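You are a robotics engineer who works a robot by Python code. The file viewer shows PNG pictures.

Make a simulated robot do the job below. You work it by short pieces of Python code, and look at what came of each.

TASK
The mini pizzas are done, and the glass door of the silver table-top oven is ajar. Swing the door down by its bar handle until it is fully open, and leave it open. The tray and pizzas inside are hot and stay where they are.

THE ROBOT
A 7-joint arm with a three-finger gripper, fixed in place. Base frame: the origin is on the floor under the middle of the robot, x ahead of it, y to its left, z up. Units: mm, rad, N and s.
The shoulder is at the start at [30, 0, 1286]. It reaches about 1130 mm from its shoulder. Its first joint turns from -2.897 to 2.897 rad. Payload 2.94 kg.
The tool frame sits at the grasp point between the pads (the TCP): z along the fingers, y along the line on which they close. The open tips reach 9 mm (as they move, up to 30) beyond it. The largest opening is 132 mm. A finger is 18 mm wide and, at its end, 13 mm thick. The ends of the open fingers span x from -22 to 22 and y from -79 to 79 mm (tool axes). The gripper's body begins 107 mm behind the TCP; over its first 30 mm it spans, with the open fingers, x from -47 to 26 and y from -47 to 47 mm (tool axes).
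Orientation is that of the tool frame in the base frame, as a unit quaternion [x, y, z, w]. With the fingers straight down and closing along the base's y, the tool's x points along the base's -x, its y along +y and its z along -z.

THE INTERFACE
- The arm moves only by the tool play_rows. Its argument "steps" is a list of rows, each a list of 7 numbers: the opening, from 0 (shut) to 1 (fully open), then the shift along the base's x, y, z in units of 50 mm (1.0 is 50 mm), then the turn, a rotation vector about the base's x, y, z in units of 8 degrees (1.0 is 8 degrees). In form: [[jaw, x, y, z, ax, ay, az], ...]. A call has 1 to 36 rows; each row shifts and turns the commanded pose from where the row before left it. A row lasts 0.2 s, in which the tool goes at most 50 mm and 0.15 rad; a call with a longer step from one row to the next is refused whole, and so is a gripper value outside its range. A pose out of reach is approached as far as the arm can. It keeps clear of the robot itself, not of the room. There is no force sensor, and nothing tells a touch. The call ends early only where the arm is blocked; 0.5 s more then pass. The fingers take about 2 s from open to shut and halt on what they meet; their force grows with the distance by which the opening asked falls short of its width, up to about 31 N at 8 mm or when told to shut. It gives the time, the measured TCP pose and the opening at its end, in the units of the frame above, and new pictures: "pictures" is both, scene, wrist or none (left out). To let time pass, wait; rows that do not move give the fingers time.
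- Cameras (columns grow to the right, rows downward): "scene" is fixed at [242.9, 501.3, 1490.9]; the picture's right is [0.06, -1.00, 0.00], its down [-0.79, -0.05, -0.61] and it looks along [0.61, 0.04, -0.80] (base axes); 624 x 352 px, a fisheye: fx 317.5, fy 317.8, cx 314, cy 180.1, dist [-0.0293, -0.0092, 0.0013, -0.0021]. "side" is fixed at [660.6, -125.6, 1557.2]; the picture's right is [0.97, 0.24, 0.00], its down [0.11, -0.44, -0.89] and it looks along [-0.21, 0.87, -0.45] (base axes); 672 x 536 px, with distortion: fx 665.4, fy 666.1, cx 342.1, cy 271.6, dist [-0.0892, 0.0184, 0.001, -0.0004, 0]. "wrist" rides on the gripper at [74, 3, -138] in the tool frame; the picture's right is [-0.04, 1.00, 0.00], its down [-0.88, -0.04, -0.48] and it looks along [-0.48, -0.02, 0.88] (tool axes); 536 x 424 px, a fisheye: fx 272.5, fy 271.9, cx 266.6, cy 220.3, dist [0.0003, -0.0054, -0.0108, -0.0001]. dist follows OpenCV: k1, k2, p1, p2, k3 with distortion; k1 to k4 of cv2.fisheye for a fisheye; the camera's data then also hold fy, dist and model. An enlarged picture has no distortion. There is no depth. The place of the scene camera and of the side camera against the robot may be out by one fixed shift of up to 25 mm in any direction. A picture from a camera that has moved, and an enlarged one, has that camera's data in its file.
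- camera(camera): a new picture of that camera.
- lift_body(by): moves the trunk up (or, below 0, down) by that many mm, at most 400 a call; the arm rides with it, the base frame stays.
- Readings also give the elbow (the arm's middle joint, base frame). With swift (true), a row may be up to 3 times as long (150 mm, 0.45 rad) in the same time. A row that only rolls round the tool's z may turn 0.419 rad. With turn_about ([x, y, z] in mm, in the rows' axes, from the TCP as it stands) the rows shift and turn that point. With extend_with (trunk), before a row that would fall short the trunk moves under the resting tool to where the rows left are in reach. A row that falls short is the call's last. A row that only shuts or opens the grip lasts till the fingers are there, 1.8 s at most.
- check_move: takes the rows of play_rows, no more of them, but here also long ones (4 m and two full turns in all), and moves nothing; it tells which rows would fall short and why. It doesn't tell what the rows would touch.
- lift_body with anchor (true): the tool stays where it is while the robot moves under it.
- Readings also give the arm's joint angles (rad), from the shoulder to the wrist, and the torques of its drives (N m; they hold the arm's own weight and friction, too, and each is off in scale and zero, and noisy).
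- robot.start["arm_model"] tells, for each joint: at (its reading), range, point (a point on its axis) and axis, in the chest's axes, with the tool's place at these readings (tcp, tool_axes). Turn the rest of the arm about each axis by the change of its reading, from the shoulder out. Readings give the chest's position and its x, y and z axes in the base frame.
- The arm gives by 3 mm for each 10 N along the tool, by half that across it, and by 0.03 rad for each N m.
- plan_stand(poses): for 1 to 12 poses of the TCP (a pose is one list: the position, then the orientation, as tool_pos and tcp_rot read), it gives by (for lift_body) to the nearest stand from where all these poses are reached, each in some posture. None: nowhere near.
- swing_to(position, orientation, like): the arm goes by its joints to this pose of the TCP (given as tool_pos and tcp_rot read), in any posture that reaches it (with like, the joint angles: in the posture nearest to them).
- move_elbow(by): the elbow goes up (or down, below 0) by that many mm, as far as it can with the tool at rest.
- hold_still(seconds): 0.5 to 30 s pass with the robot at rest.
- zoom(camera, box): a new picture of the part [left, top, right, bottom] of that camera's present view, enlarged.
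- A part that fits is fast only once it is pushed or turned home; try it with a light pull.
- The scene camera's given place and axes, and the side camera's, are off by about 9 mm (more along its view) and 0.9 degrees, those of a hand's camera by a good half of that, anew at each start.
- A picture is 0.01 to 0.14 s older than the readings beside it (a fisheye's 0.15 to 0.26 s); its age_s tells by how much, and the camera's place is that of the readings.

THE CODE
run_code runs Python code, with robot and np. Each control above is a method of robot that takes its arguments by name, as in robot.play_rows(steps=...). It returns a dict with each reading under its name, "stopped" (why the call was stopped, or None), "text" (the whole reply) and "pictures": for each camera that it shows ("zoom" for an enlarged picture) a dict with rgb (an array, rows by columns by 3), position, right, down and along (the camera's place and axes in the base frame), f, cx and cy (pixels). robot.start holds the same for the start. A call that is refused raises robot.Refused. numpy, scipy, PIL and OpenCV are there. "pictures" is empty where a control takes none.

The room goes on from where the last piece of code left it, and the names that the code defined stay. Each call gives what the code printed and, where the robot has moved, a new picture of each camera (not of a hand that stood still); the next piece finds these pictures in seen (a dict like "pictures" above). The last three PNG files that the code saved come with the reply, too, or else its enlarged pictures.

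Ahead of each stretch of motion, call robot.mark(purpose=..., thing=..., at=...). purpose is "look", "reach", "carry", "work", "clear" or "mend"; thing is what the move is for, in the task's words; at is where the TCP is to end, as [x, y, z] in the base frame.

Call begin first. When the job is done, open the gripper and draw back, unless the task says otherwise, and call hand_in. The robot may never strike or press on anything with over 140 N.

Request:
begin()

```text
The code runs in /workdir/runs/start0.
clock: 0.0
tool_pos: [518.9, 280.0, 1330.6]
tcp_rot: [0.0, 1.0, -0.001, -0.001]
grip_width: 132.0
joint angles: [-0.518, 0.068, 0.389, 1.435, 0.0, 1.248, 0.518]
joint torques: [0.73, -25.05, -22.17, -13.89, 0.18, 0.09, 0.04]
elbow: [160.9, 73.1, 1692.8]
trunk travel left (down, up): [-350.0, 190.0]
chest position: [4.7, 3.1, 1285.0]
chest axes: [[1.0, 0.0004, -0.0037], [-0.0004, 1.0, -0.0028], [0.0037, 0.0028, 1.0]]
at 0 s; pictures: scene, wrist, side
```

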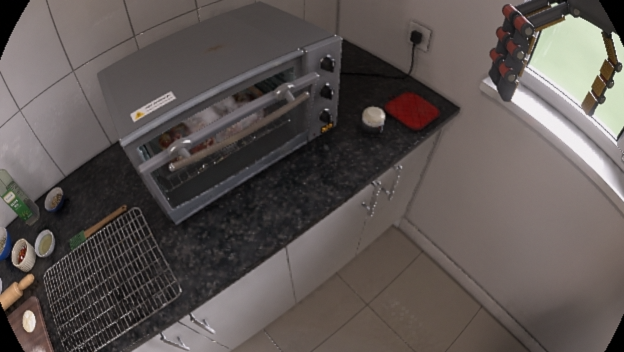

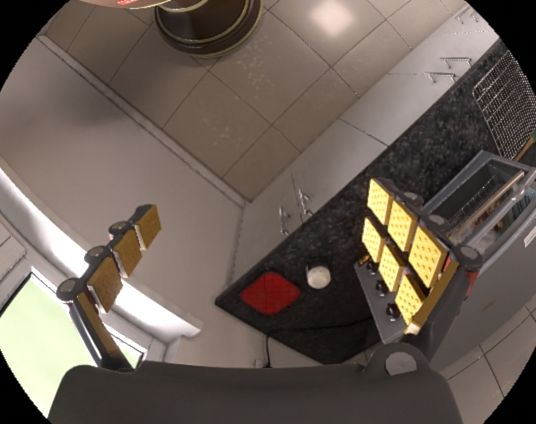

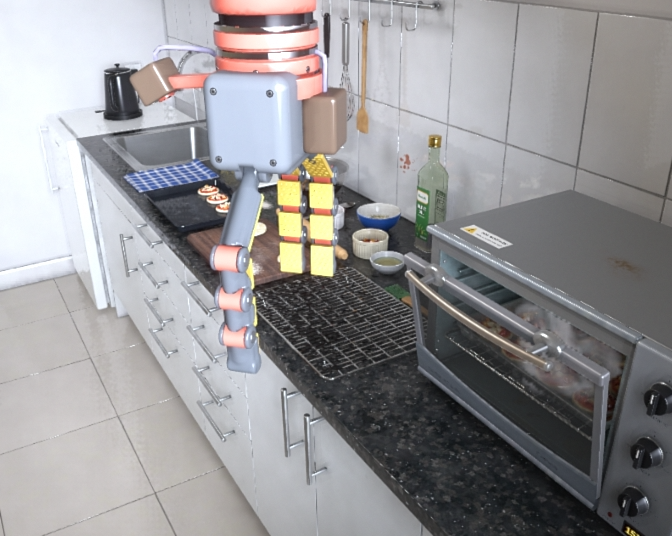

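```python
print(robot.start.keys())
print(robot.start['arm_model'])
for k,v in robot.start['pictures'].items():
    print(k,{a:(b if a!='rgb' else b.shape) for a,b in v.items()})
z1=robot.zoom(camera='scene',box=[100,10,360,240])
z2=robot.zoom(camera='side',box=[390,220,672,536])
z3=robot.zoom(camera='wrist',box=[350,130,536,320])
for z in (z1,z2,z3):
    print(z['text'])
    print({a:(b if a!='rgb' else b.shape) for a,b in z['pictures']['zoom'].items()})
```

```text
dict_keys(['stopped', 'text', 'clock', 'tool_pos', 'tcp_rot', 'grip_width', 'joint angles', 'joint torques', 'elbow', 'trunk travel left (down, up)', 'chest position', 'chest axes', 'pictures', 'arm_model'])
{'at': [-0.51871, 0.06772, 0.38834, 1.43396, 0.00017, 1.24826, 0.51819], 'range': [[-2.86234, 2.86234], [-1.46608, 2.05949], [-0.45379, 1.65806], [0.03491, 2.56563], [-2.86234, 2.86234], [-2.00713, 2.00713], [-3.00197, 3.00197]], 'point': [[25.9, -3.1, -176.8], [25.2, -3.6, 1.2], [37.5, 3.3, 224.3], [154.8, 70.1, 407.4], [275.0, 138.7, 406.0], [506.8, 271.1, 319.2], [507.3, 271.4, 249.2]], 'axis': [[0.0037, 0.0028, -1.0], [-0.4957, 0.8685, 0.0006], [-0.4957, 0.8685, 0.0006], [-0.4957, 0.8685, 0.0006], [0.8258, 0.4715, -0.3094], [-0.4957, 0.8685, 0.0007], [0.0065, 0.0045, -1.0]], 'slides': [False, False, False, False, False, False, False], 'tcp': [508.6, 272.3, 51.2], 'tool_axes': [[-1.0, -0.0005, -0.0065], [-0.0005, 1.0, 0.0045], [0.0065, 0.0045, -1.0]]}
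scene {'position': array([ 242.9,  501.3, 1490.9]), 'right': array([ 0.0598, -0.9982,  0.    ]), 'down': array([-0.7938, -0.0476, -0.6063]), 'along': array([ 0.6052,  0.0363, -0.7952]), 'f': 317.5, 'cx': 314.0, 'cy': 180.1, 'fy': 317.8, 'dist': array([-0.0293, -0.0092,  0.0013, -0.0021]), 'model': 'fisheye', 'age_s': 0.164, 'rgb': (352, 624, 3)}
wrist {'position': array([ 444.7,  283.3, 1467.8]), 'right': array([ 0.0414,  0.9991, -0.0014]), 'down': array([ 0.879 , -0.0358,  0.4755]), 'along': array([ 0.475 , -0.0209, -0.8797]), 'f': 272.5, 'cx': 266.6, 'cy': 220.3, 'fy': 271.9, 'dist': array([ 0.0003, -0.0054, -0.0108, -0.0001]), 'model': 'fisheye', 'age_s': 0.26, 'rgb': (424, 536, 3)}
side {'position': array([ 660.6, -125.6, 1557.2]), 'right': array([0.9712, 0.2383, 0.    ]), 'down': array([ 0.1075, -0.4381, -0.8925]), 'along': array([-0.2127,  0.8668, -0.451 ]), 'f': 665.4, 'cx': 342.1, 'cy': 271.6, 'fy': 666.1, 'dist': array([-0.0892,  0.0184,  0.001 , -0.0004,  0.    ]), 'model': 'radial', 'age_s': 0.048, 'rgb': (536, 672, 3)}
1.75 times; it has an f, cx and cy of its own
{'position': array([ 242.9,  501.3, 1490.9]), 'right': array([ 0.0598, -0.9982,  0.    ]), 'down': array([-0.7938, -0.0476, -0.6063]), 'along': array([ 0.6052,  0.0363, -0.7952]), 'f': 555.6, 'cx': 532.8, 'cy': 458.9, 'age_s': 0.164, 'rgb': (624, 624, 3)}
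1.65 times; it has an f, cx and cy of its own
{'position': array([ 660.6, -125.6, 1557.2]), 'right': array([0.9712, 0.2383, 0.    ]), 'down': array([ 0.1075, -0.4381, -0.8925]), 'along': array([-0.2127,  0.8668, -0.451 ]), 'f': 1096.4, 'cx': 83.3, 'cy': 87.1, 'age_s': 0.048, 'rgb': (538, 672, 3)}
1.36 times; it has an f, cx and cy of its own
{'position': array([ 444.7,  283.3, 1467.8]), 'right': array([ 0.0414,  0.9991, -0.0014]), 'down': array([ 0.879 , -0.0358,  0.4755]), 'along': array([ 0.475 , -0.0209, -0.8797]), 'f': 371.8, 'cx': -117.7, 'cy': 254.0, 'age_s': 0.26, 'rgb': (536, 536, 3)}
at 0 s; pictures: 002_zoom.png, 003_zoom.png, 004_zoom.png
```

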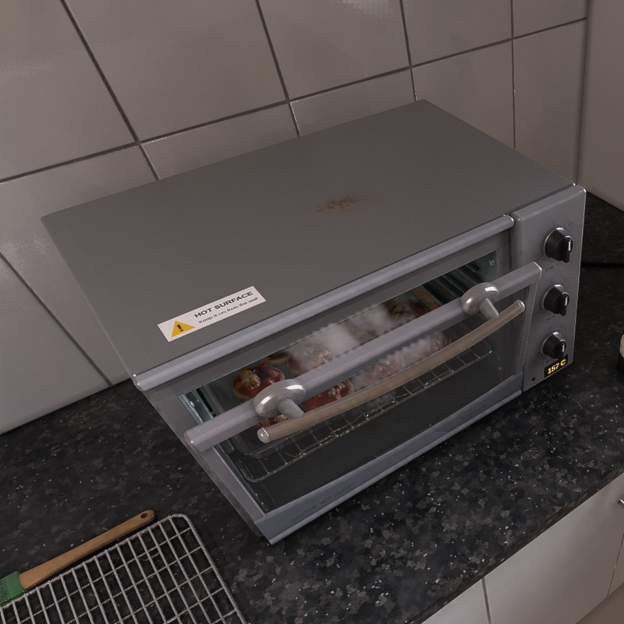

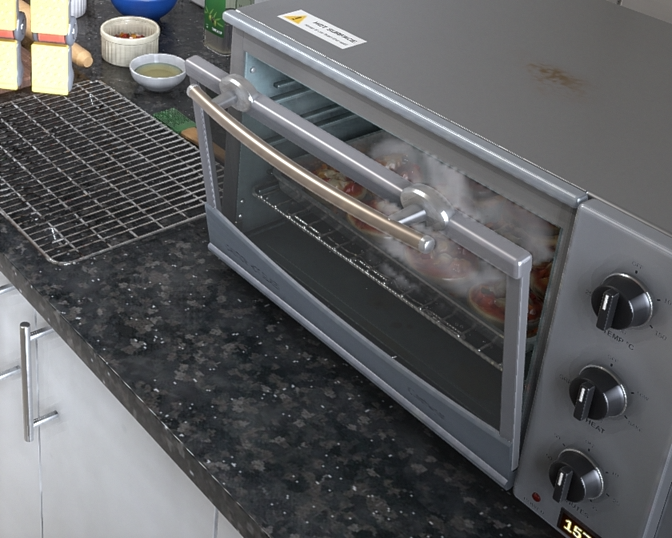

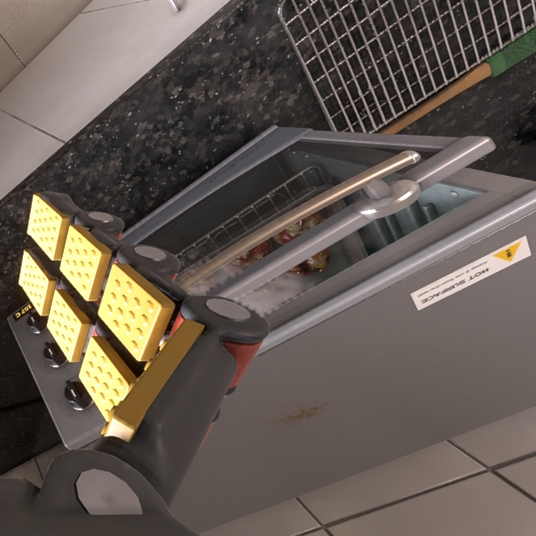

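```python
Z={}
def zm(name,cam,box):
    z=robot.zoom(camera=cam,box=box)
    Z[name]=z['pictures']['zoom']
    print(name,{a:(b if a!='rgb' else b.shape) for a,b in Z[name].items() if a in('f','cx','cy','rgb')})
Z['s0']=z1['pictures']['zoom'];Z['d0']=z2['pictures']['zoom'];Z['w0']=z3['pictures']['zoom']
zm('s1','scene',[110,115,220,225])
zm('s2','scene',[250,35,360,145])
zm('d1','side',[395,230,505,380])
```

```text
s1 {'f': 1320.2, 'cx': 1027.9, 'cy': 364.0, 'rgb': (624, 624, 3)}
s2 {'f': 1588.9, 'cx': 362.2, 'cy': 799.9, 'rgb': (624, 624, 3)}
d1 {'f': 2370.8, 'cx': -50.8, 'cy': 149.0, 'rgb': (538, 672, 3)}
at 0 s; pictures: 005_zoom.png, 006_zoom.png, 007_zoom.png
```

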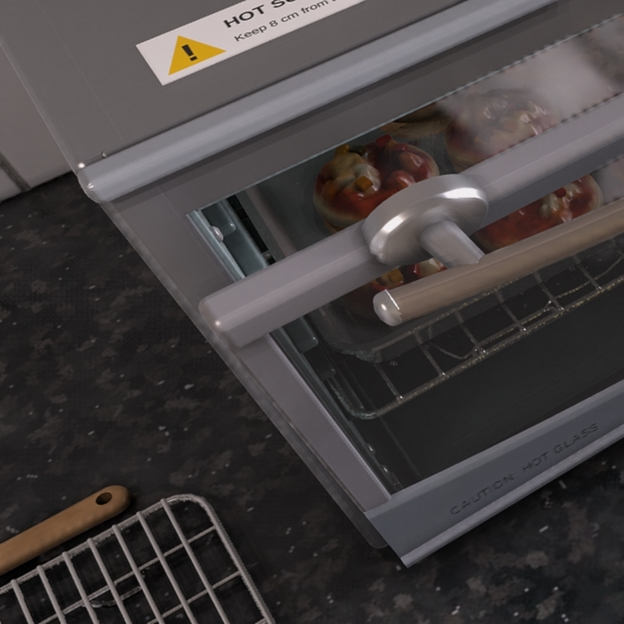

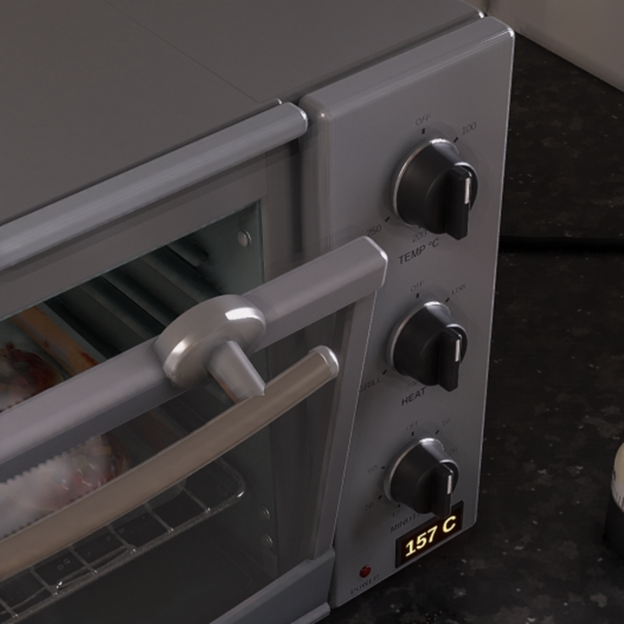

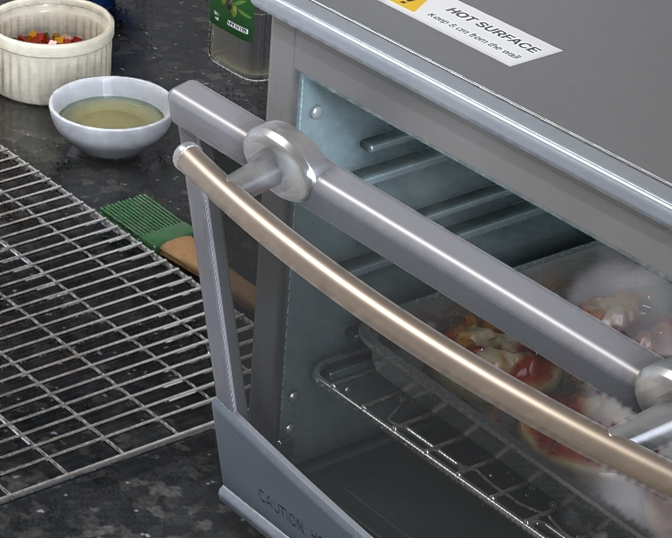

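```python
zm('d2','side',[510,305,650,417])
zm('d3','side',[540,430,672,536])
zm('w1','wrist',[460,135,536,211])
```

```text
d2 {'f': 3056.6, 'cx': -776.0, 'cy': -149.4, 'rgb': (538, 672, 3)}
d3 {'f': 3159.9, 'cx': -951.9, 'cy': -760.7, 'rgb': (538, 672, 3)}
w1 {'f': 638.1, 'cx': -550.7, 'cy': 453.5, 'rgb': (536, 536, 3)}
at 0 s; pictures: 008_zoom.png, 009_zoom.png, 010_zoom.png
```

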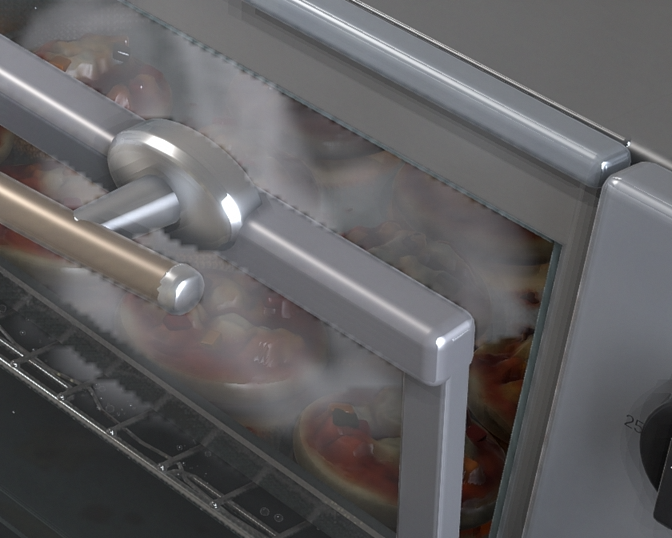

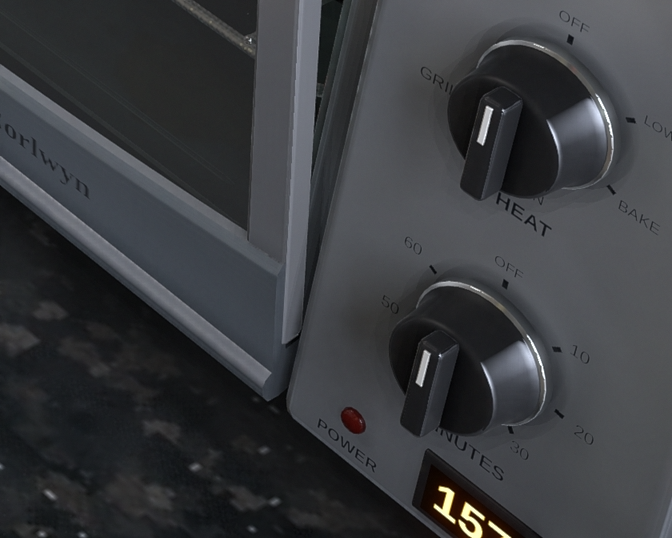

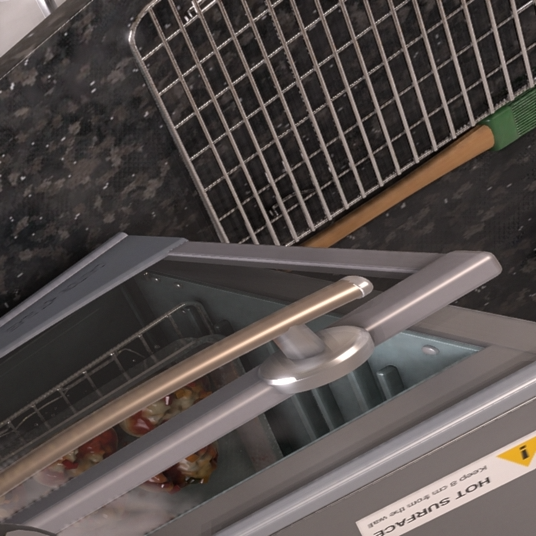

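```python
def ray(n,u,v):
    c=Z[n]; d=c['along']+c['right']*(u-c['cx'])/c['f']+c['down']*(v-c['cy'])/c['f']
    return np.array(c['position']),d/np.linalg.norm(d)
def tri(obs):
    A=np.zeros((3,3));b=np.zeros(3);rs=[]
    for o in obs:
        p,d=ray(*o);M=np.eye(3)-np.outer(d,d);A+=M;b+=M@p;rs.append((p,M))
    x=np.linalg.solve(A,b)
    return x,[round(float(np.linalg.norm(M@(x-p))),1) for p,M in rs]
def proj(n,x):
    c=Z[n];d=np.array(x)-c['position'];z=d@c['along']
    return np.array([c['cx']+c['f']*(d@c['right'])/z,c['cy']+c['f']*(d@c['down'])/z])
P={'hL':[('s1',388,307),('d1',184,157),('w1',362,287)],
'hR':[('s2',323,363),('d2',182,288)],
'dTL':[('s1',218,325),('d1',172,92),('w1',489,254)],
'dTR':[('s2',386,260),('d2',441,342)],
'dBL':[('s1',408,565),('d1',221,495),('w1',122,235)],
'dBR':[('s2',329,610),('d3',268,397)],
'led':[('s2',365,571),('d3',353,420)],
'screw':[('s1',226,230),('d1',317,112),('w1',430,350)],
'stk1':[('s0',265,300),('d0',368,41),('w0',411,293)],
'stk2':[('s0',253,287),('d0',340,48),('w0',417,310)],
'stain':[('s0',341,203),('d0',553,75),('w0',300,413)],
'cavTR':[('s2',261,199),('d2',560,243)],
'cavTL':[('s1',188,212),('d1',298,72),('w1',487,347)],
}
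for k,o in P.items():
    x,r=tri(o);print(k,x.round(1),r)
    if len(o)==3:
        for a,b in((0,1),(0,2),(1,2)):
            x,r=tri([o[a],o[b]]);print('    ',o[a][0],o[b][0],x.round(1),r)
zm('sg','scene',[480,0,624,125])
zm('dg','side',[190,150,360,380])
zm('so','scene',[150,80,290,200])
```

```text
hL [ 546.5  762.6 1112.9] [4.1, 8.4, 12.4]
     s1 d1 [ 546.   760.6 1106.4] [1.9, 1.9]
     s1 w1 [ 542.8  757.  1124.1] [7.6, 7.6]
     d1 w1 [ 547.6  778.  1105.8] [10.1, 10.1]
hR [ 741.5  547.  1112.1] [2.1, 2.1]
dTL [ 532.2  820.  1114. ] [2.8, 7.6, 10.3]
     s1 d1 [ 531.7  818.8 1108.5] [2.2, 2.2]
     s1 w1 [ 529.6  814.8 1123.3] [6.1, 6.1]
     d1 w1 [ 532.6  833.1 1108.2] [8.7, 8.7]
dTR [ 799.4  526.2 1119.6] [2.7, 2.7]
dBL [561.1 850.4 882. ] [7.4, 6.8, 13.9]
     s1 d1 [559.8 846.9 875.7] [0.7, 0.7]
     s1 w1 [555.1 839.3 901.9] [9.7, 9.7]
     d1 w1 [563.4 875.4 865.5] [9.4, 9.4]
dBR [830.6 555.9 888.5] [4.2, 4.2]
led [847.5 538.1 902.2] [4.9, 4.9]
screw [ 593.4  852.4 1096.7] [2.4, 8.1, 10.3]
     s1 d1 [ 593.6  851.1 1091.1] [2.7, 2.7]
     s1 w1 [ 588.6  845.  1108. ] [5.6, 5.6]
     d1 w1 [ 594.7  868.  1089.3] [8.8, 8.8]
stk1 [ 687.3  801.1 1151.8] [7.7, 7.6, 10.5]
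     s0 d0 [ 692.7  799.  1148.6] [5.0, 5.0]
     s0 w0 [ 667.   781.6 1167.1] [3.7, 3.7]
     d0 w0 [ 696.4  844.5 1133.6] [0.1, 0.1]
stk2 [ 678.8  791.8 1164.2] [5.4, 17.2, 12.9]
     s0 d0 [ 675.3  791.7 1158.5] [10.9, 10.9]
     s0 w0 [ 688.7  802.  1165.7] [4.1, 4.1]
     d0 w0 [ 674.4  770.9 1171.8] [14.3, 14.3]
stain [ 842.8  758.1 1163.7] [2.5, 6.3, 7.0]
     s0 d0 [ 844.4  755.7 1161. ] [3.0, 3.0]
     s0 w0 [ 830.3  750.5 1174.1] [2.0, 2.0]
     d0 w0 [ 847.7  770.8 1157.1] [5.7, 5.7]
cavTR [ 834.   578.9 1120.8] [0.8, 0.8]
cavTL [ 584.3  853.3 1115.8] [1.5, 8.8, 10.1]
     s1 d1 [ 584.1  852.3 1110.3] [3.6, 3.6]
     s1 w1 [ 581.2  848.1 1125.3] [5.3, 5.3]
     d1 w1 [ 585.   863.8 1111. ] [9.3, 9.3]
sg {'f': 320.2, 'cx': -62.8, 'cy': 686.5, 'rgb': (624, 624, 3)}
dg {'f': 1545.7, 'cx': 493.1, 'cy': 284.4, 'rgb': (538, 672, 3)}
so {'f': 1190.7, 'cx': 714.2, 'cy': 488.2, 'rgb': (624, 624, 3)}
at 0 s; pictures: 011_zoom.png, 012_zoom.png, 013_zoom.png
```

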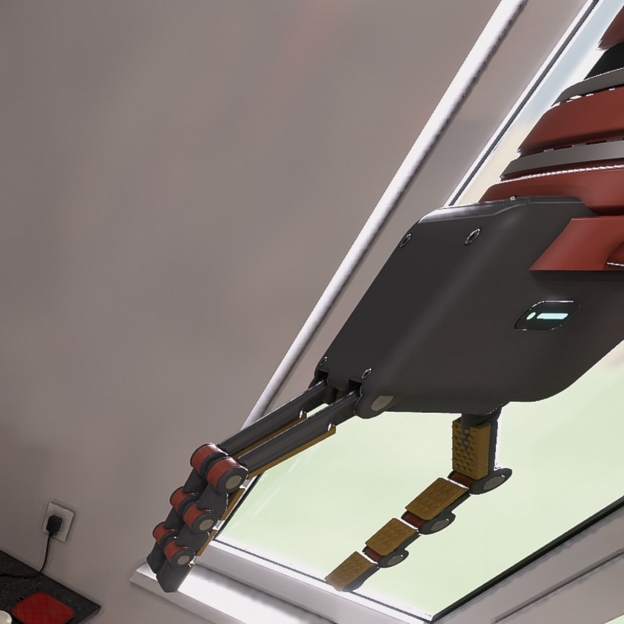

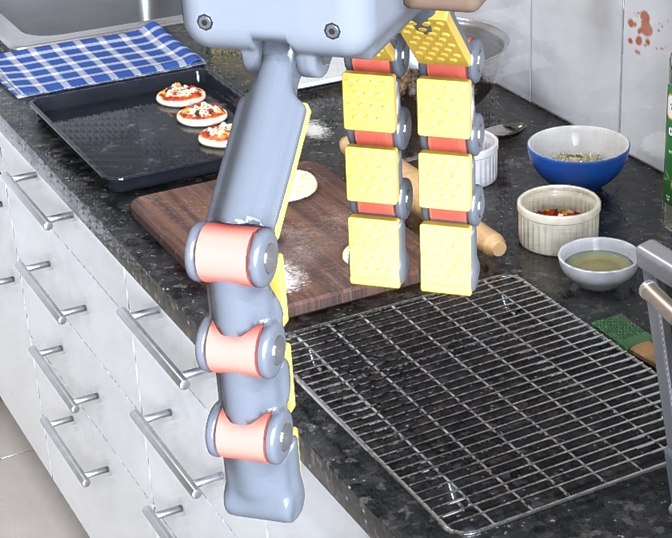

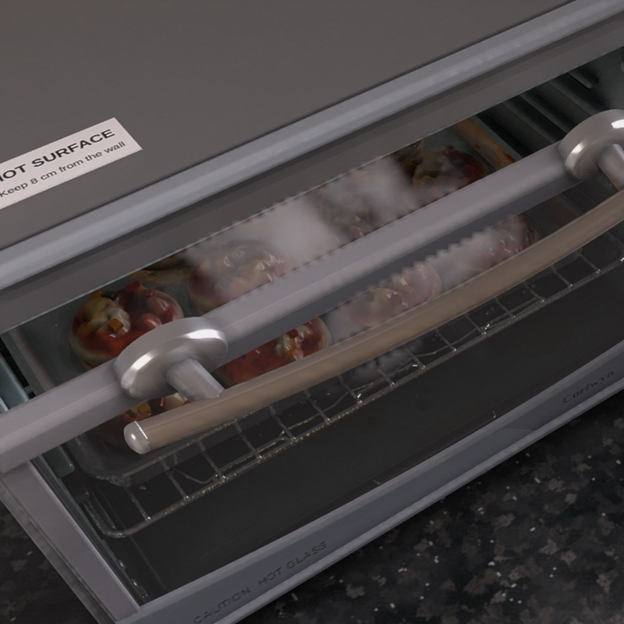

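```python
zm('s3','scene',[100,230,230,352])
zm('d4','side',[255,330,405,500])
zm('w2','wrist',[415,10,525,120])
```

```text
s3 {'f': 905.2, 'cx': 871.7, 'cy': -111.6, 'rgb': (624, 624, 3)}
d4 {'f': 2075.9, 'cx': 374.0, 'cy': -182.1, 'rgb': (538, 672, 3)}
w2 {'f': 313.4, 'cx': -136.3, 'cy': 671.9, 'rgb': (536, 536, 3)}
at 0 s; pictures: 014_zoom.png, 015_zoom.png, 016_zoom.png
```

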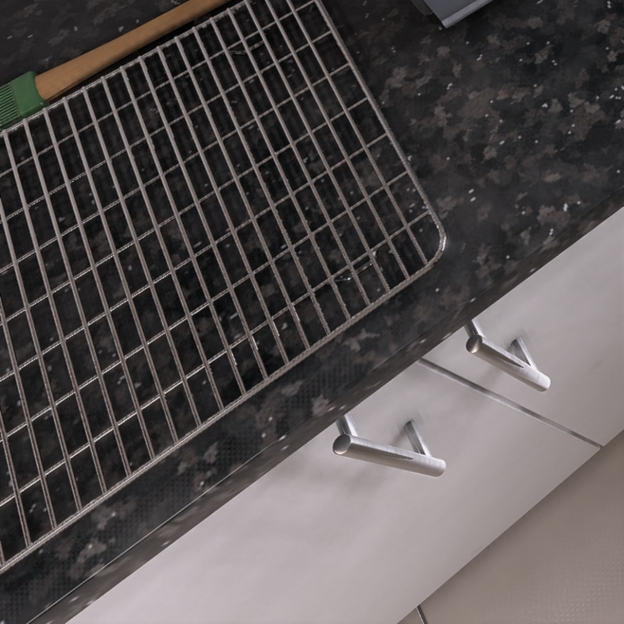

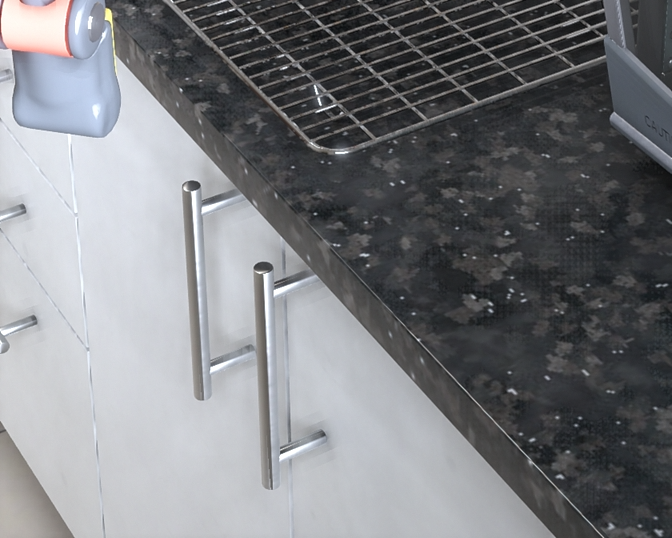

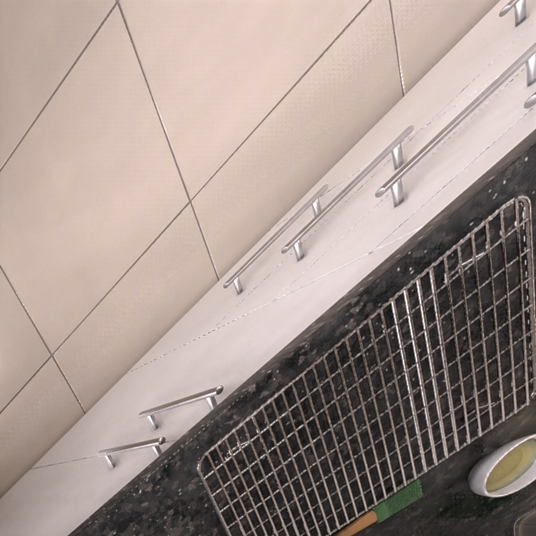

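```python
zm('s4','scene',[340,85,470,225])
zm('w3','wrist',[210,175,350,325])
zm('w4','wrist',[345,225,445,345])
```

```text
s4 {'f': 1251.5, 'cx': -91.0, 'cy': 427.6, 'rgb': (624, 624, 3)}
w3 {'f': 902.9, 'cx': 217.6, 'cy': 156.8, 'rgb': (536, 536, 3)}
w4 {'f': 929.4, 'cx': -264.2, 'cy': -16.8, 'rgb': (536, 536, 3)}
at 0 s; pictures: 017_zoom.png, 018_zoom.png, 019_zoom.png
```

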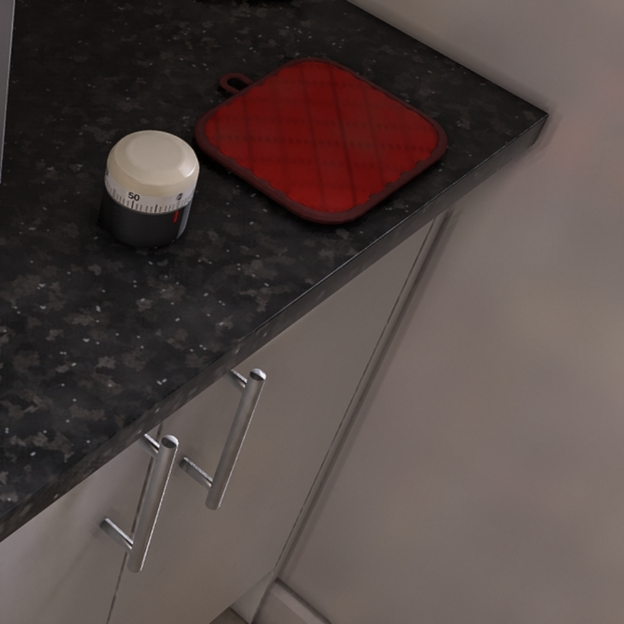

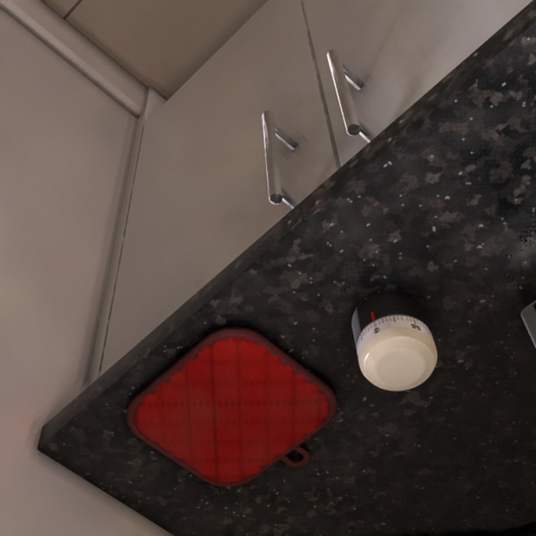

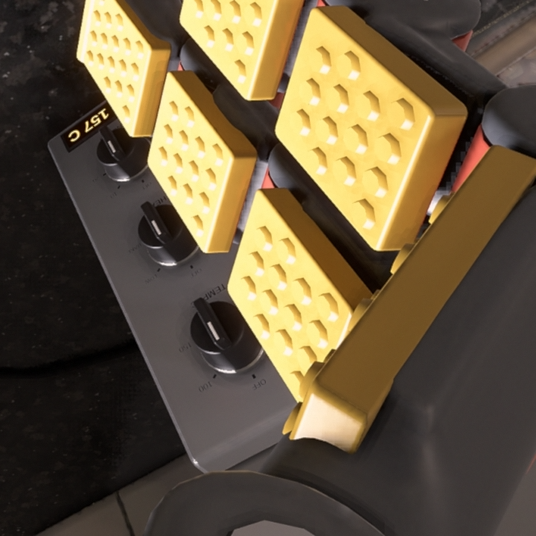

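```python
zm('s5','scene',[480,50,540,110])
zm('s6','scene',[570,60,624,120])
zm('s7','scene',[0,160,130,290])
```

```text
s5 {'f': 1654.8, 'cx': -985.0, 'cy': 982.0, 'rgb': (624, 624, 3)}
s6 {'f': 841.9, 'cx': -933.7, 'cy': 722.8, 'rgb': (624, 624, 3)}
s7 {'f': 514.6, 'cx': 965.9, 'cy': 170.6, 'rgb': (624, 624, 3)}
at 0 s; pictures: 020_zoom.png, 021_zoom.png, 022_zoom.png
```

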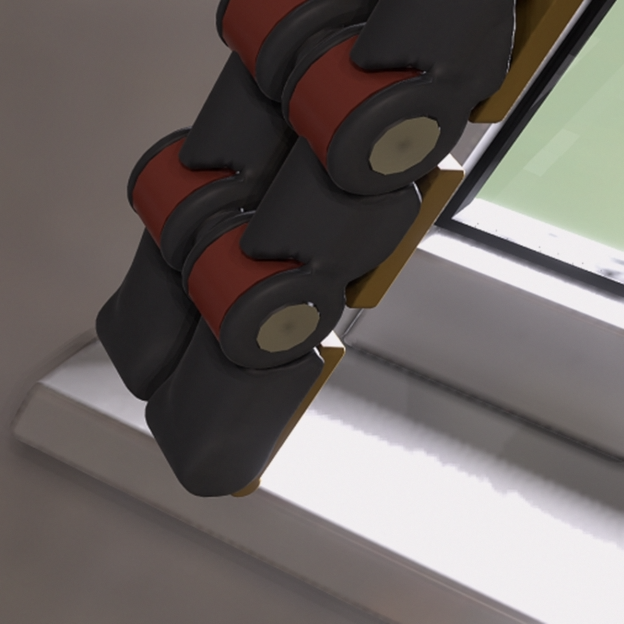

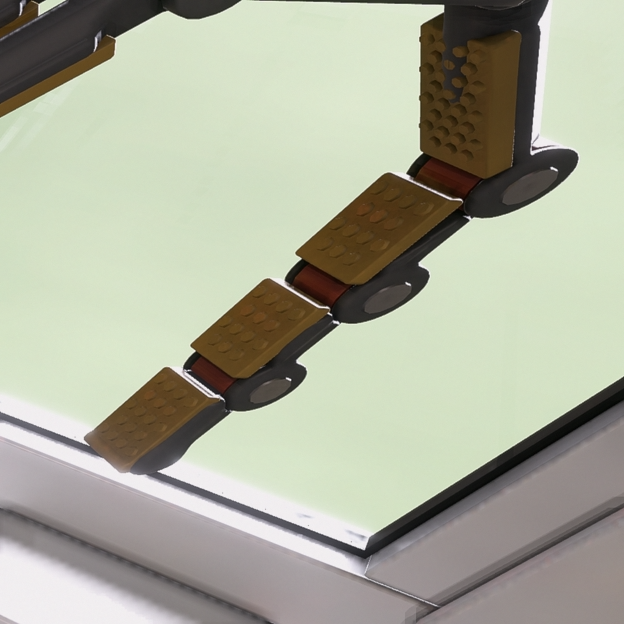

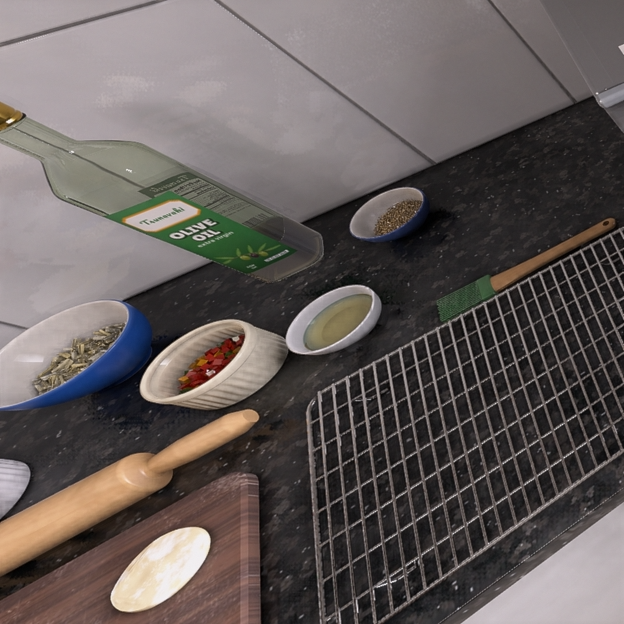

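```python
zm('w5','wrist',[345,170,425,250])
zm('w6','wrist',[110,190,190,270])
zm('d5','side',[590,360,672,470])
```

```text
w5 {'f': 1445.0, 'cx': -428.0, 'cy': 331.3, 'rgb': (536, 536, 3)}
w6 {'f': 1456.4, 'cx': 956.5, 'cy': 207.7, 'rgb': (536, 536, 3)}
d5 {'f': 3127.0, 'cx': -1006.8, 'cy': -420.6, 'rgb': (538, 672, 3)}
at 0 s; pictures: 023_zoom.png, 024_zoom.png, 025_zoom.png
```

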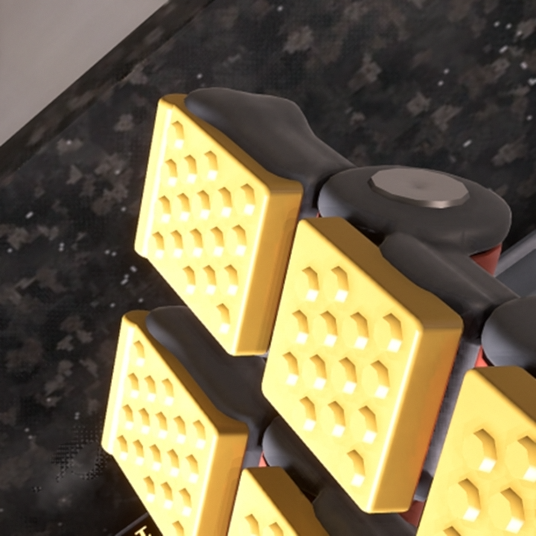

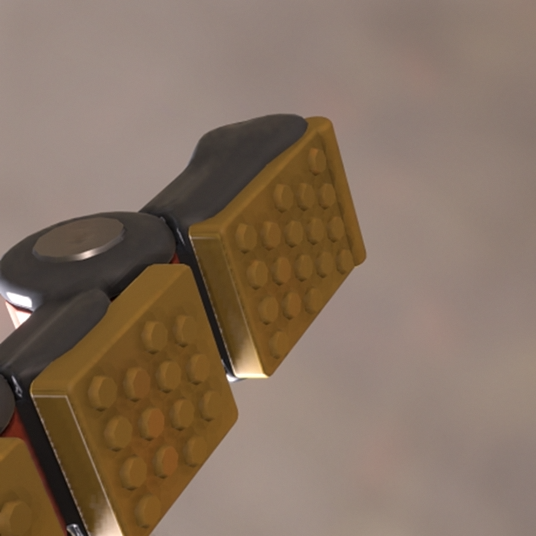

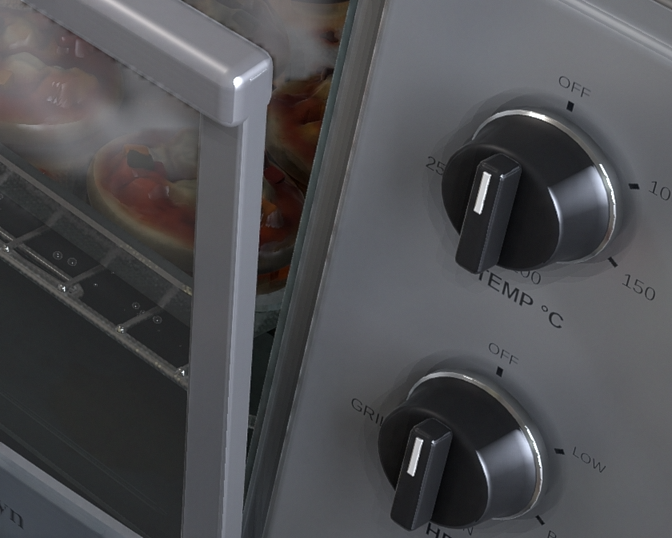

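```python
from scipy.spatial.transform import Rotation as R
from scipy.optimize import least_squares
T0=np.array(robot.start['tool_pos']);R0=R.from_quat(robot.start['tcp_rot'])
P={'hL':[('s1',389,307),('d1',185,157),('w1',361,287)],
'hR':[('s2',323,363),('d2',182,288)],
'dTL':[('s1',218,325),('d1',172,93),('w1',489,254)],
'dTR':[('s2',386,260),('d2',441,342)],
'dBL':[('s1',408,565),('d1',221,495),('w1',122,235)],
'dBR':[('s2',329,610),('d3',268,397)],
'led':[('s2',365,571),('d3',353,420)],
'screw':[('s1',226,230),('d1',317,112),('w1',430,350)],
'stk1':[('so',142,149),('d1',505,67),('w0',411,293)],
'stk2':[('so',115,117),('d1',563,49),('w0',417,310)],
'stk3':[('s1',162,84),('d0',278,16),('w0',525,236)],
'stk4':[('s1',136,44),('d0',302,10),('w0',530,256)],
'stain':[('s0',341,203),('d0',553,75),('w0',300,413)],
'cavTR':[('s2',261,199),('d2',560,243)],
'cavTL':[('s1',188,212),('d1',298,72),('w1',487,347)],
'off1':[('s2',423,131),('d5',570,105),('w4',254,376)],
'100':[('s2',457,139),('d5',634,186),('w4',215,376)],
'k1':[('s2',467,190),('d5',483,192),('w4',213,332)],
'k2':[('s2',458,350),('d5',414,457),('w4',157,228)],
'k3':[('s2',449,484),('d3',423,368)],
'off3':[('s2',414,436),('d3',505,285)],
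'c1t':[('s3',342,444),('d4',191,186),('w2',220,390)],
'c2t':[('s3',474,343),('d4',263,267),('w2',162,441)],
'c1b':[('s3',440,468),('d4',203,395),('w2',142,414)],
'c2b':[('s3',545,384),('d4',271,484),('w2',101,452)],
'c3t':[('s4',170,441),('w3',353,129)],
'c4t':[('s4',258,374),('w3',276,199)],
'c3b':[('s4',135,567),('w3',331,54)],
'c4b':[('s4',213,504),('w3',266,114)],
'corner':[('s4',549,115),('w3',38,448)],
'timer':[('s4',152,155),('w3',399,363)],
'loop':[('s4',236,84),('w3',295,456)],
'rackFR':[('s3',443,250),('d4',333,152),('w2',198,467)],
'oil':[('s7',338,321),('d1',112,112),('w2',510,467)],
}
K=[('dg',349,283,(22,66,9)),('dg',400,287,(4,66,9)),('dg',421,291,(-4,66,9)),('dg',471,295,(-22,66,9)),
('s6',85,440,(-9,-66,9)),('s6',122,472,(9,-66,9)),('s5',258,488,(22,66,9)),
('w5',160,98,(22,66,9)),('w5',135,251,(4,66,9)),('w5',123,316,(-4,66,9)),('w5',102,448,(-22,66,9)),
('w6',330,119,(9,-66,9)),('w6',367,259,(-9,-66,9))]
for n,u,v,t in K: print(n,(u,v),proj(n,T0+R0.apply(t)).round(0))
names=list(P)
ci={'s':0,'d':1,'w':2}
def camof(n,x):
    c=Z[n];i=ci[n[0]];dr=R.from_rotvec(x[6*i+3:6*i+6]);p=c['position']+x[6*i:6*i+3]+(x[18:21] if i<2 else 0)
    M=dr.apply(np.array([c['right'],c['down'],c['along']]))
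    return p,M
def pr(n,x,X):
    p,M=camof(n,x);q=M@(X-p);c=Z[n]
    return np.array([c['cx']+c['f']*q[0]/q[2],c['cy']+c['f']*q[1]/q[2]])
def res(x):
    r=[];X=dict(zip(names,x[21:].reshape(-1,3)))
    for k in names:
        for n,u,v in P[k]:
            s=max(1.2,Z[n]['f']*0.0013)*(2 if k in('stain','oil','timer','rackFR','dBR','dBL') else 1)
            r+=list((pr(n,x,X[k])-(u,v))/s)
    for n,u,v,t in K:
        Xk=T0+R0.apply(t);d=np.linalg.norm(Xk-Z[n]['position'])
        r+=list((pr(n,x,Xk)-(u,v))/(Z[n]['f']*1.2/d))
    for i in range(3):
        s=1 if i<2 else .55
        r+=list(x[6*i:6*i+3]/(6*s))+list(x[6*i+3:6*i+6]/(0.010*s))
    r+=list(x[18:21]/12)
    for a,b in(('hL','hR'),('dTL','dTR'),('dBL','dBR'),('cavTL','cavTR'),('c1t','c2t'),('c1t','c3t'),('c1t','c4t'),('c1b','c3b'),('stk1','stk2'),('stk1','stk3'),('stk1','stk4'),('stk1','stain')):
        r.append((X[a][2]-X[b][2])/0.7)
    for a,b in(('c1t','c1b'),('c2t','c2b'),('c3t','c3b'),('c4t','c4b'),('k1','k2'),('k1','k3'),('off1','off3')):
        r+=list((X[a][:2]-X[b][:2])/0.7)
    return np.array(r)
x0=np.r_[np.zeros(21),np.concatenate([tri(P[k])[0] for k in names])]
sol=least_squares(res,x0,loss='soft_l1',x_scale='jac');xs=sol.x
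print(sol.cost,len(sol.fun));print(xs[:18].reshape(3,6).round(4),xs[18:21])
X=dict(zip(names,xs[21:].reshape(-1,3)))
for k in names: print(k,X[k].round(1),[(pr(n,xs,X[k])-(u,v)).round(0).tolist() for n,u,v in P[k]])
for n,u,v,t in K: print(n,(pr(n,xs,T0+R0.apply(t))-(u,v)).round(0))
```

```text
dg (349, 283) [362. 245.]
dg (400, 287) [411. 251.]
dg (421, 291) [432. 253.]
dg (471, 295) [482. 259.]
s6 (85, 440) [-71. 411.]
s6 (122, 472) [-41. 441.]
s5 (258, 488) [ 11. 446.]
w5 (160, 98) [189.  85.]
w5 (135, 251) [163. 240.]
w5 (123, 316) [152. 304.]
w5 (102, 448) [130. 437.]
w6 (330, 119) [356. 120.]
w6 (367, 259) [393. 260.]
28.58081312709465 249
[[ 1.12567e+01  8.98960e+00 -7.92890e+00 -3.10000e-03 -1.60000e-03
   2.47000e-02]
 [-4.80800e+00 -3.12690e+00  6.57420e+00  7.20000e-03  4.90000e-03
   1.00000e-04]
 [-1.17130e+00  2.62390e+00 -9.86600e-01 -2.80000e-03 -5.70000e-03
   1.12000e-02]] [ 7.1962251  13.1710292  -1.42167857]
hL [ 545.9  778.1 1115.4] [[-2.0, 0.0], [3.0, -2.0], [-3.0, -1.0]]
hR [ 743.9  577.4 1113.8] [[1.0, -2.0], [-3.0, -4.0]]
dTL [ 530.2  832.4 1118.1] [[-0.0, 1.0], [-1.0, 0.0], [0.0, 1.0]]
dTR [ 804.4  559.1 1117.9] [[-0.0, -2.0], [-3.0, 2.0]]
dBL [559.7 862.7 887.7] [[-1.0, -1.0], [1.0, 1.0], [-1.0, -1.0]]
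dBR [835.8 587.  887.6] [[1.0, 0.0], [1.0, -3.0]]
led [853.8 570.4 899.6] [[-0.0, -0.0], [-0.0, 0.0]]
screw [ 590.6  866.7 1100.2] [[-0.0, 0.0], [-3.0, -1.0], [-0.0, 1.0]]
stk1 [ 673.2  808.9 1156.3] [[0.0, 1.0], [3.0, -0.0], [0.0, 0.0]]
stk2 [ 695.3  829.8 1156.3] [[0.0, 0.0], [1.0, 3.0], [1.0, 0.0]]
stk3 [ 611.4  872.8 1156.1] [[1.0, -0.0], [0.0, 0.0], [1.0, -0.0]]
stk4 [ 632.7  893.7 1156. ] [[0.0, -1.0], [0.0, 0.0], [1.0, -0.0]]
stain [ 850.3  789.7 1156.5] [[0.0, 2.0], [2.0, 3.0], [2.0, -1.0]]
cavTR [ 839.4  612.3 1118.6] [[0.0, -0.0], [-0.0, -0.0]]
cavTL [ 582.1  868.3 1118.6] [[-0.0, 1.0], [-0.0, -1.0], [-0.0, 0.0]]
off1 [ 874.6  548.9 1130.8] [[1.0, 0.0], [1.0, 0.0], [0.0, -0.0]]
100 [ 887.7  535.5 1120.3] [[-0.0, 1.0], [0.0, -1.0], [-0.0, 0.0]]
k1 [ 855.5  529.3 1117.3] [[1.0, -0.0], [2.0, -1.0], [1.0, -1.0]]
k2 [ 855.4  529.4 1038.9] [[-0.0, -0.0], [2.0, -2.0], [-0.0, -1.0]]
k3 [855.4 529.4 960.2] [[1.0, 0.0], [0.0, -0.0]]
off3 [874.6 548.8 973.1] [[-1.0, -1.0], [-1.0, 1.0]]
c1t [302.9 869.9 794.1] [[0.0, -0.0], [0.0, -0.0], [0.0, -0.0]]
c2t [368.3 805.1 794.1] [[1.0, -0.0], [0.0, -0.0], [1.0, -1.0]]
c1b [303.2 869.7 627.8] [[-1.0, 0.0], [-1.0, 0.0], [-1.0, 0.0]]
c2b [368.4 805.  627.4] [[-1.0, 0.0], [-1.0, -0.0], [-1.0, 1.0]]
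c3t [789.1 385.9 794.1] [[0.0, 0.0], [-0.0, 0.0]]
c4t [855.  321.  794.2] [[-0.0, 0.0], [-1.0, -0.0]]
c3b [789.2 385.8 627.8] [[0.0, 0.0], [1.0, -0.0]]
c4b [855.  320.7 627.2] [[-0.0, 1.0], [1.0, 1.0]]
corner [1071.    99.4  868.7] [[-0.0, -0.0], [-0.0, -0.0]]
timer [934.2 412.8 919.3] [[1.0, 2.0], [1.0, 1.0]]
loop [1086.7  335.4  869.4] [[-0.0, -0.0], [-0.0, -0.0]]
rackFR [408.4 813.  872.7] [[-0.0, -1.0], [-1.0, 5.0], [0.0, -4.0]]
oil [ 428.  1285.2  884.8] [[-0.0, -1.0], [-0.0, 4.0], [0.0, -1.0]]
dg [ 1. -0.]
dg [-2.  1.]
dg [-1. -0.]
dg [-0.  1.]
s6 [-1. -2.]
s6 [-0. -0.]
s5 [1. 6.]
w5 [4. 0.]
w5 [2. 1.]
w5 [ 2. -0.]
w5 [0. 0.]
w6 [-3. -0.]
w6 [-3.  0.]
at 0 s; pictures: none, as the robot has not moved
```

```python
import cv2
from PIL import Image
u=X['dTR']-X['dTL'];u[2]=0;u/=np.linalg.norm(u);n=np.array([u[1],-u[0],0]);ez=np.array([0,0,1.])
O=(X['dTL']+X['dTR'])/2;O=O+n*((X['dBL']+X['dBR'])/2-O)@np.outer(n,n)*0 ; 
O=(X['dBL']+X['dBR'])/2; O=O+u*(((X['dTL']+X['dTR'])/2-O)@u);O[2]=0
def loc(p): return np.array([(p-O)@u,(p-O)@n,p[2]])
def W(a,o,z): return O+a*u+o*n+z*ez
print(u,n,O)
for k in names: print(k,loc(X[k]).round(1))
def overlay(nm,pts,fn,sc=1.5):
    im=cv2.resize(Z[nm]['rgb'].copy(),None,fx=sc,fy=sc,interpolation=cv2.INTER_CUBIC)
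    for p,c in pts:
        q=(pr(nm,xs,p)+.5)*sc-.5;cv2.circle(im,(int(round(q[0])),int(round(q[1]))),2,c,-1)
    Image.fromarray(im).save(fn)
th=np.radians(11.5);dn=n*np.cos(th)-ez*np.sin(th);du=n*np.sin(th)+ez*np.cos(th)
hm=(X['hL']+X['hR'])/2;L=np.linalg.norm(X['hL']-X['hR'])/2
pts=[]
for bow,c in((10,(255,0,0)),(20,(0,255,0))):
    for a in np.linspace(-1,1,21): pts.append((hm+u*a*L+dn*bow*(1-a*a),c))
for z in np.arange(870,930,10):
    for a in(-195,195): pts.append((W(a,-10,z),(0,255,255)))
overlay('so',pts,'o1.png');overlay('d0',pts,'o2.png');overlay('w0',pts,'o3.png')
```

```text
[ 0.70822814 -0.70598364  0.        ] [-0.70598364 -0.70822814  0.        ] [697.02068119 725.56112137   0.        ]
hL [-144.1   69.5 1115.4]
hR [ 137.8   71.8 1113.8]
dTL [-193.5   42.1 1118.1]
dTR [ 193.5   42.1 1117.9]
dBL [-1.941e+02 -2.000e-01  8.877e+02]
dBR [1.961e+02 2.000e-01 8.876e+02]
led [ 2.206e+02 -8.000e-01  8.996e+02]
screw [-175.   -24.8 1100.2]
stk1 [ -75.7  -42.2 1156.3]
stk2 [ -74.8  -72.6 1156.3]
stk3 [-164.6  -43.9 1156.1]
stk4 [-164.3  -73.7 1156. ]
stain [  63.3 -153.6 1156.5]
cavTR [ 180.8  -20.3 1118.6]
cavTL [-182.1  -20.  1118.6]
off1 [ 2.5050e+02 -3.0000e-01  1.1308e+03]
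100 [ 269.2   -0.  1120.3]
k1 [ 250.8   27.1 1117.3]
k2 [ 250.7   27.1 1038.9]
k3 [250.7  27.1 960.2]
off3 [ 2.506e+02 -2.000e-01  9.731e+02]
c1t [-381.   176.   794.1]
c2t [-289.   175.7  794.1]
c1b [-380.7  175.9  627.8]
c2b [-288.8  175.8  627.4]
c3t [305.  175.6 794.1]
c4t [397.5 175.  794.2]
c3b [305.1 175.6 627.8]
c4b [397.7 175.2 627.2]
corner [706.9 179.4 868.7]
timer [388.8  54.1 919.3]
loop [551.4   1.2 869.4]
rackFR [-266.2  141.8  872.7]
oil [-585.7 -206.4  884.8]
at 0 s; pictures: o1.png, o2.png, o3.png
```

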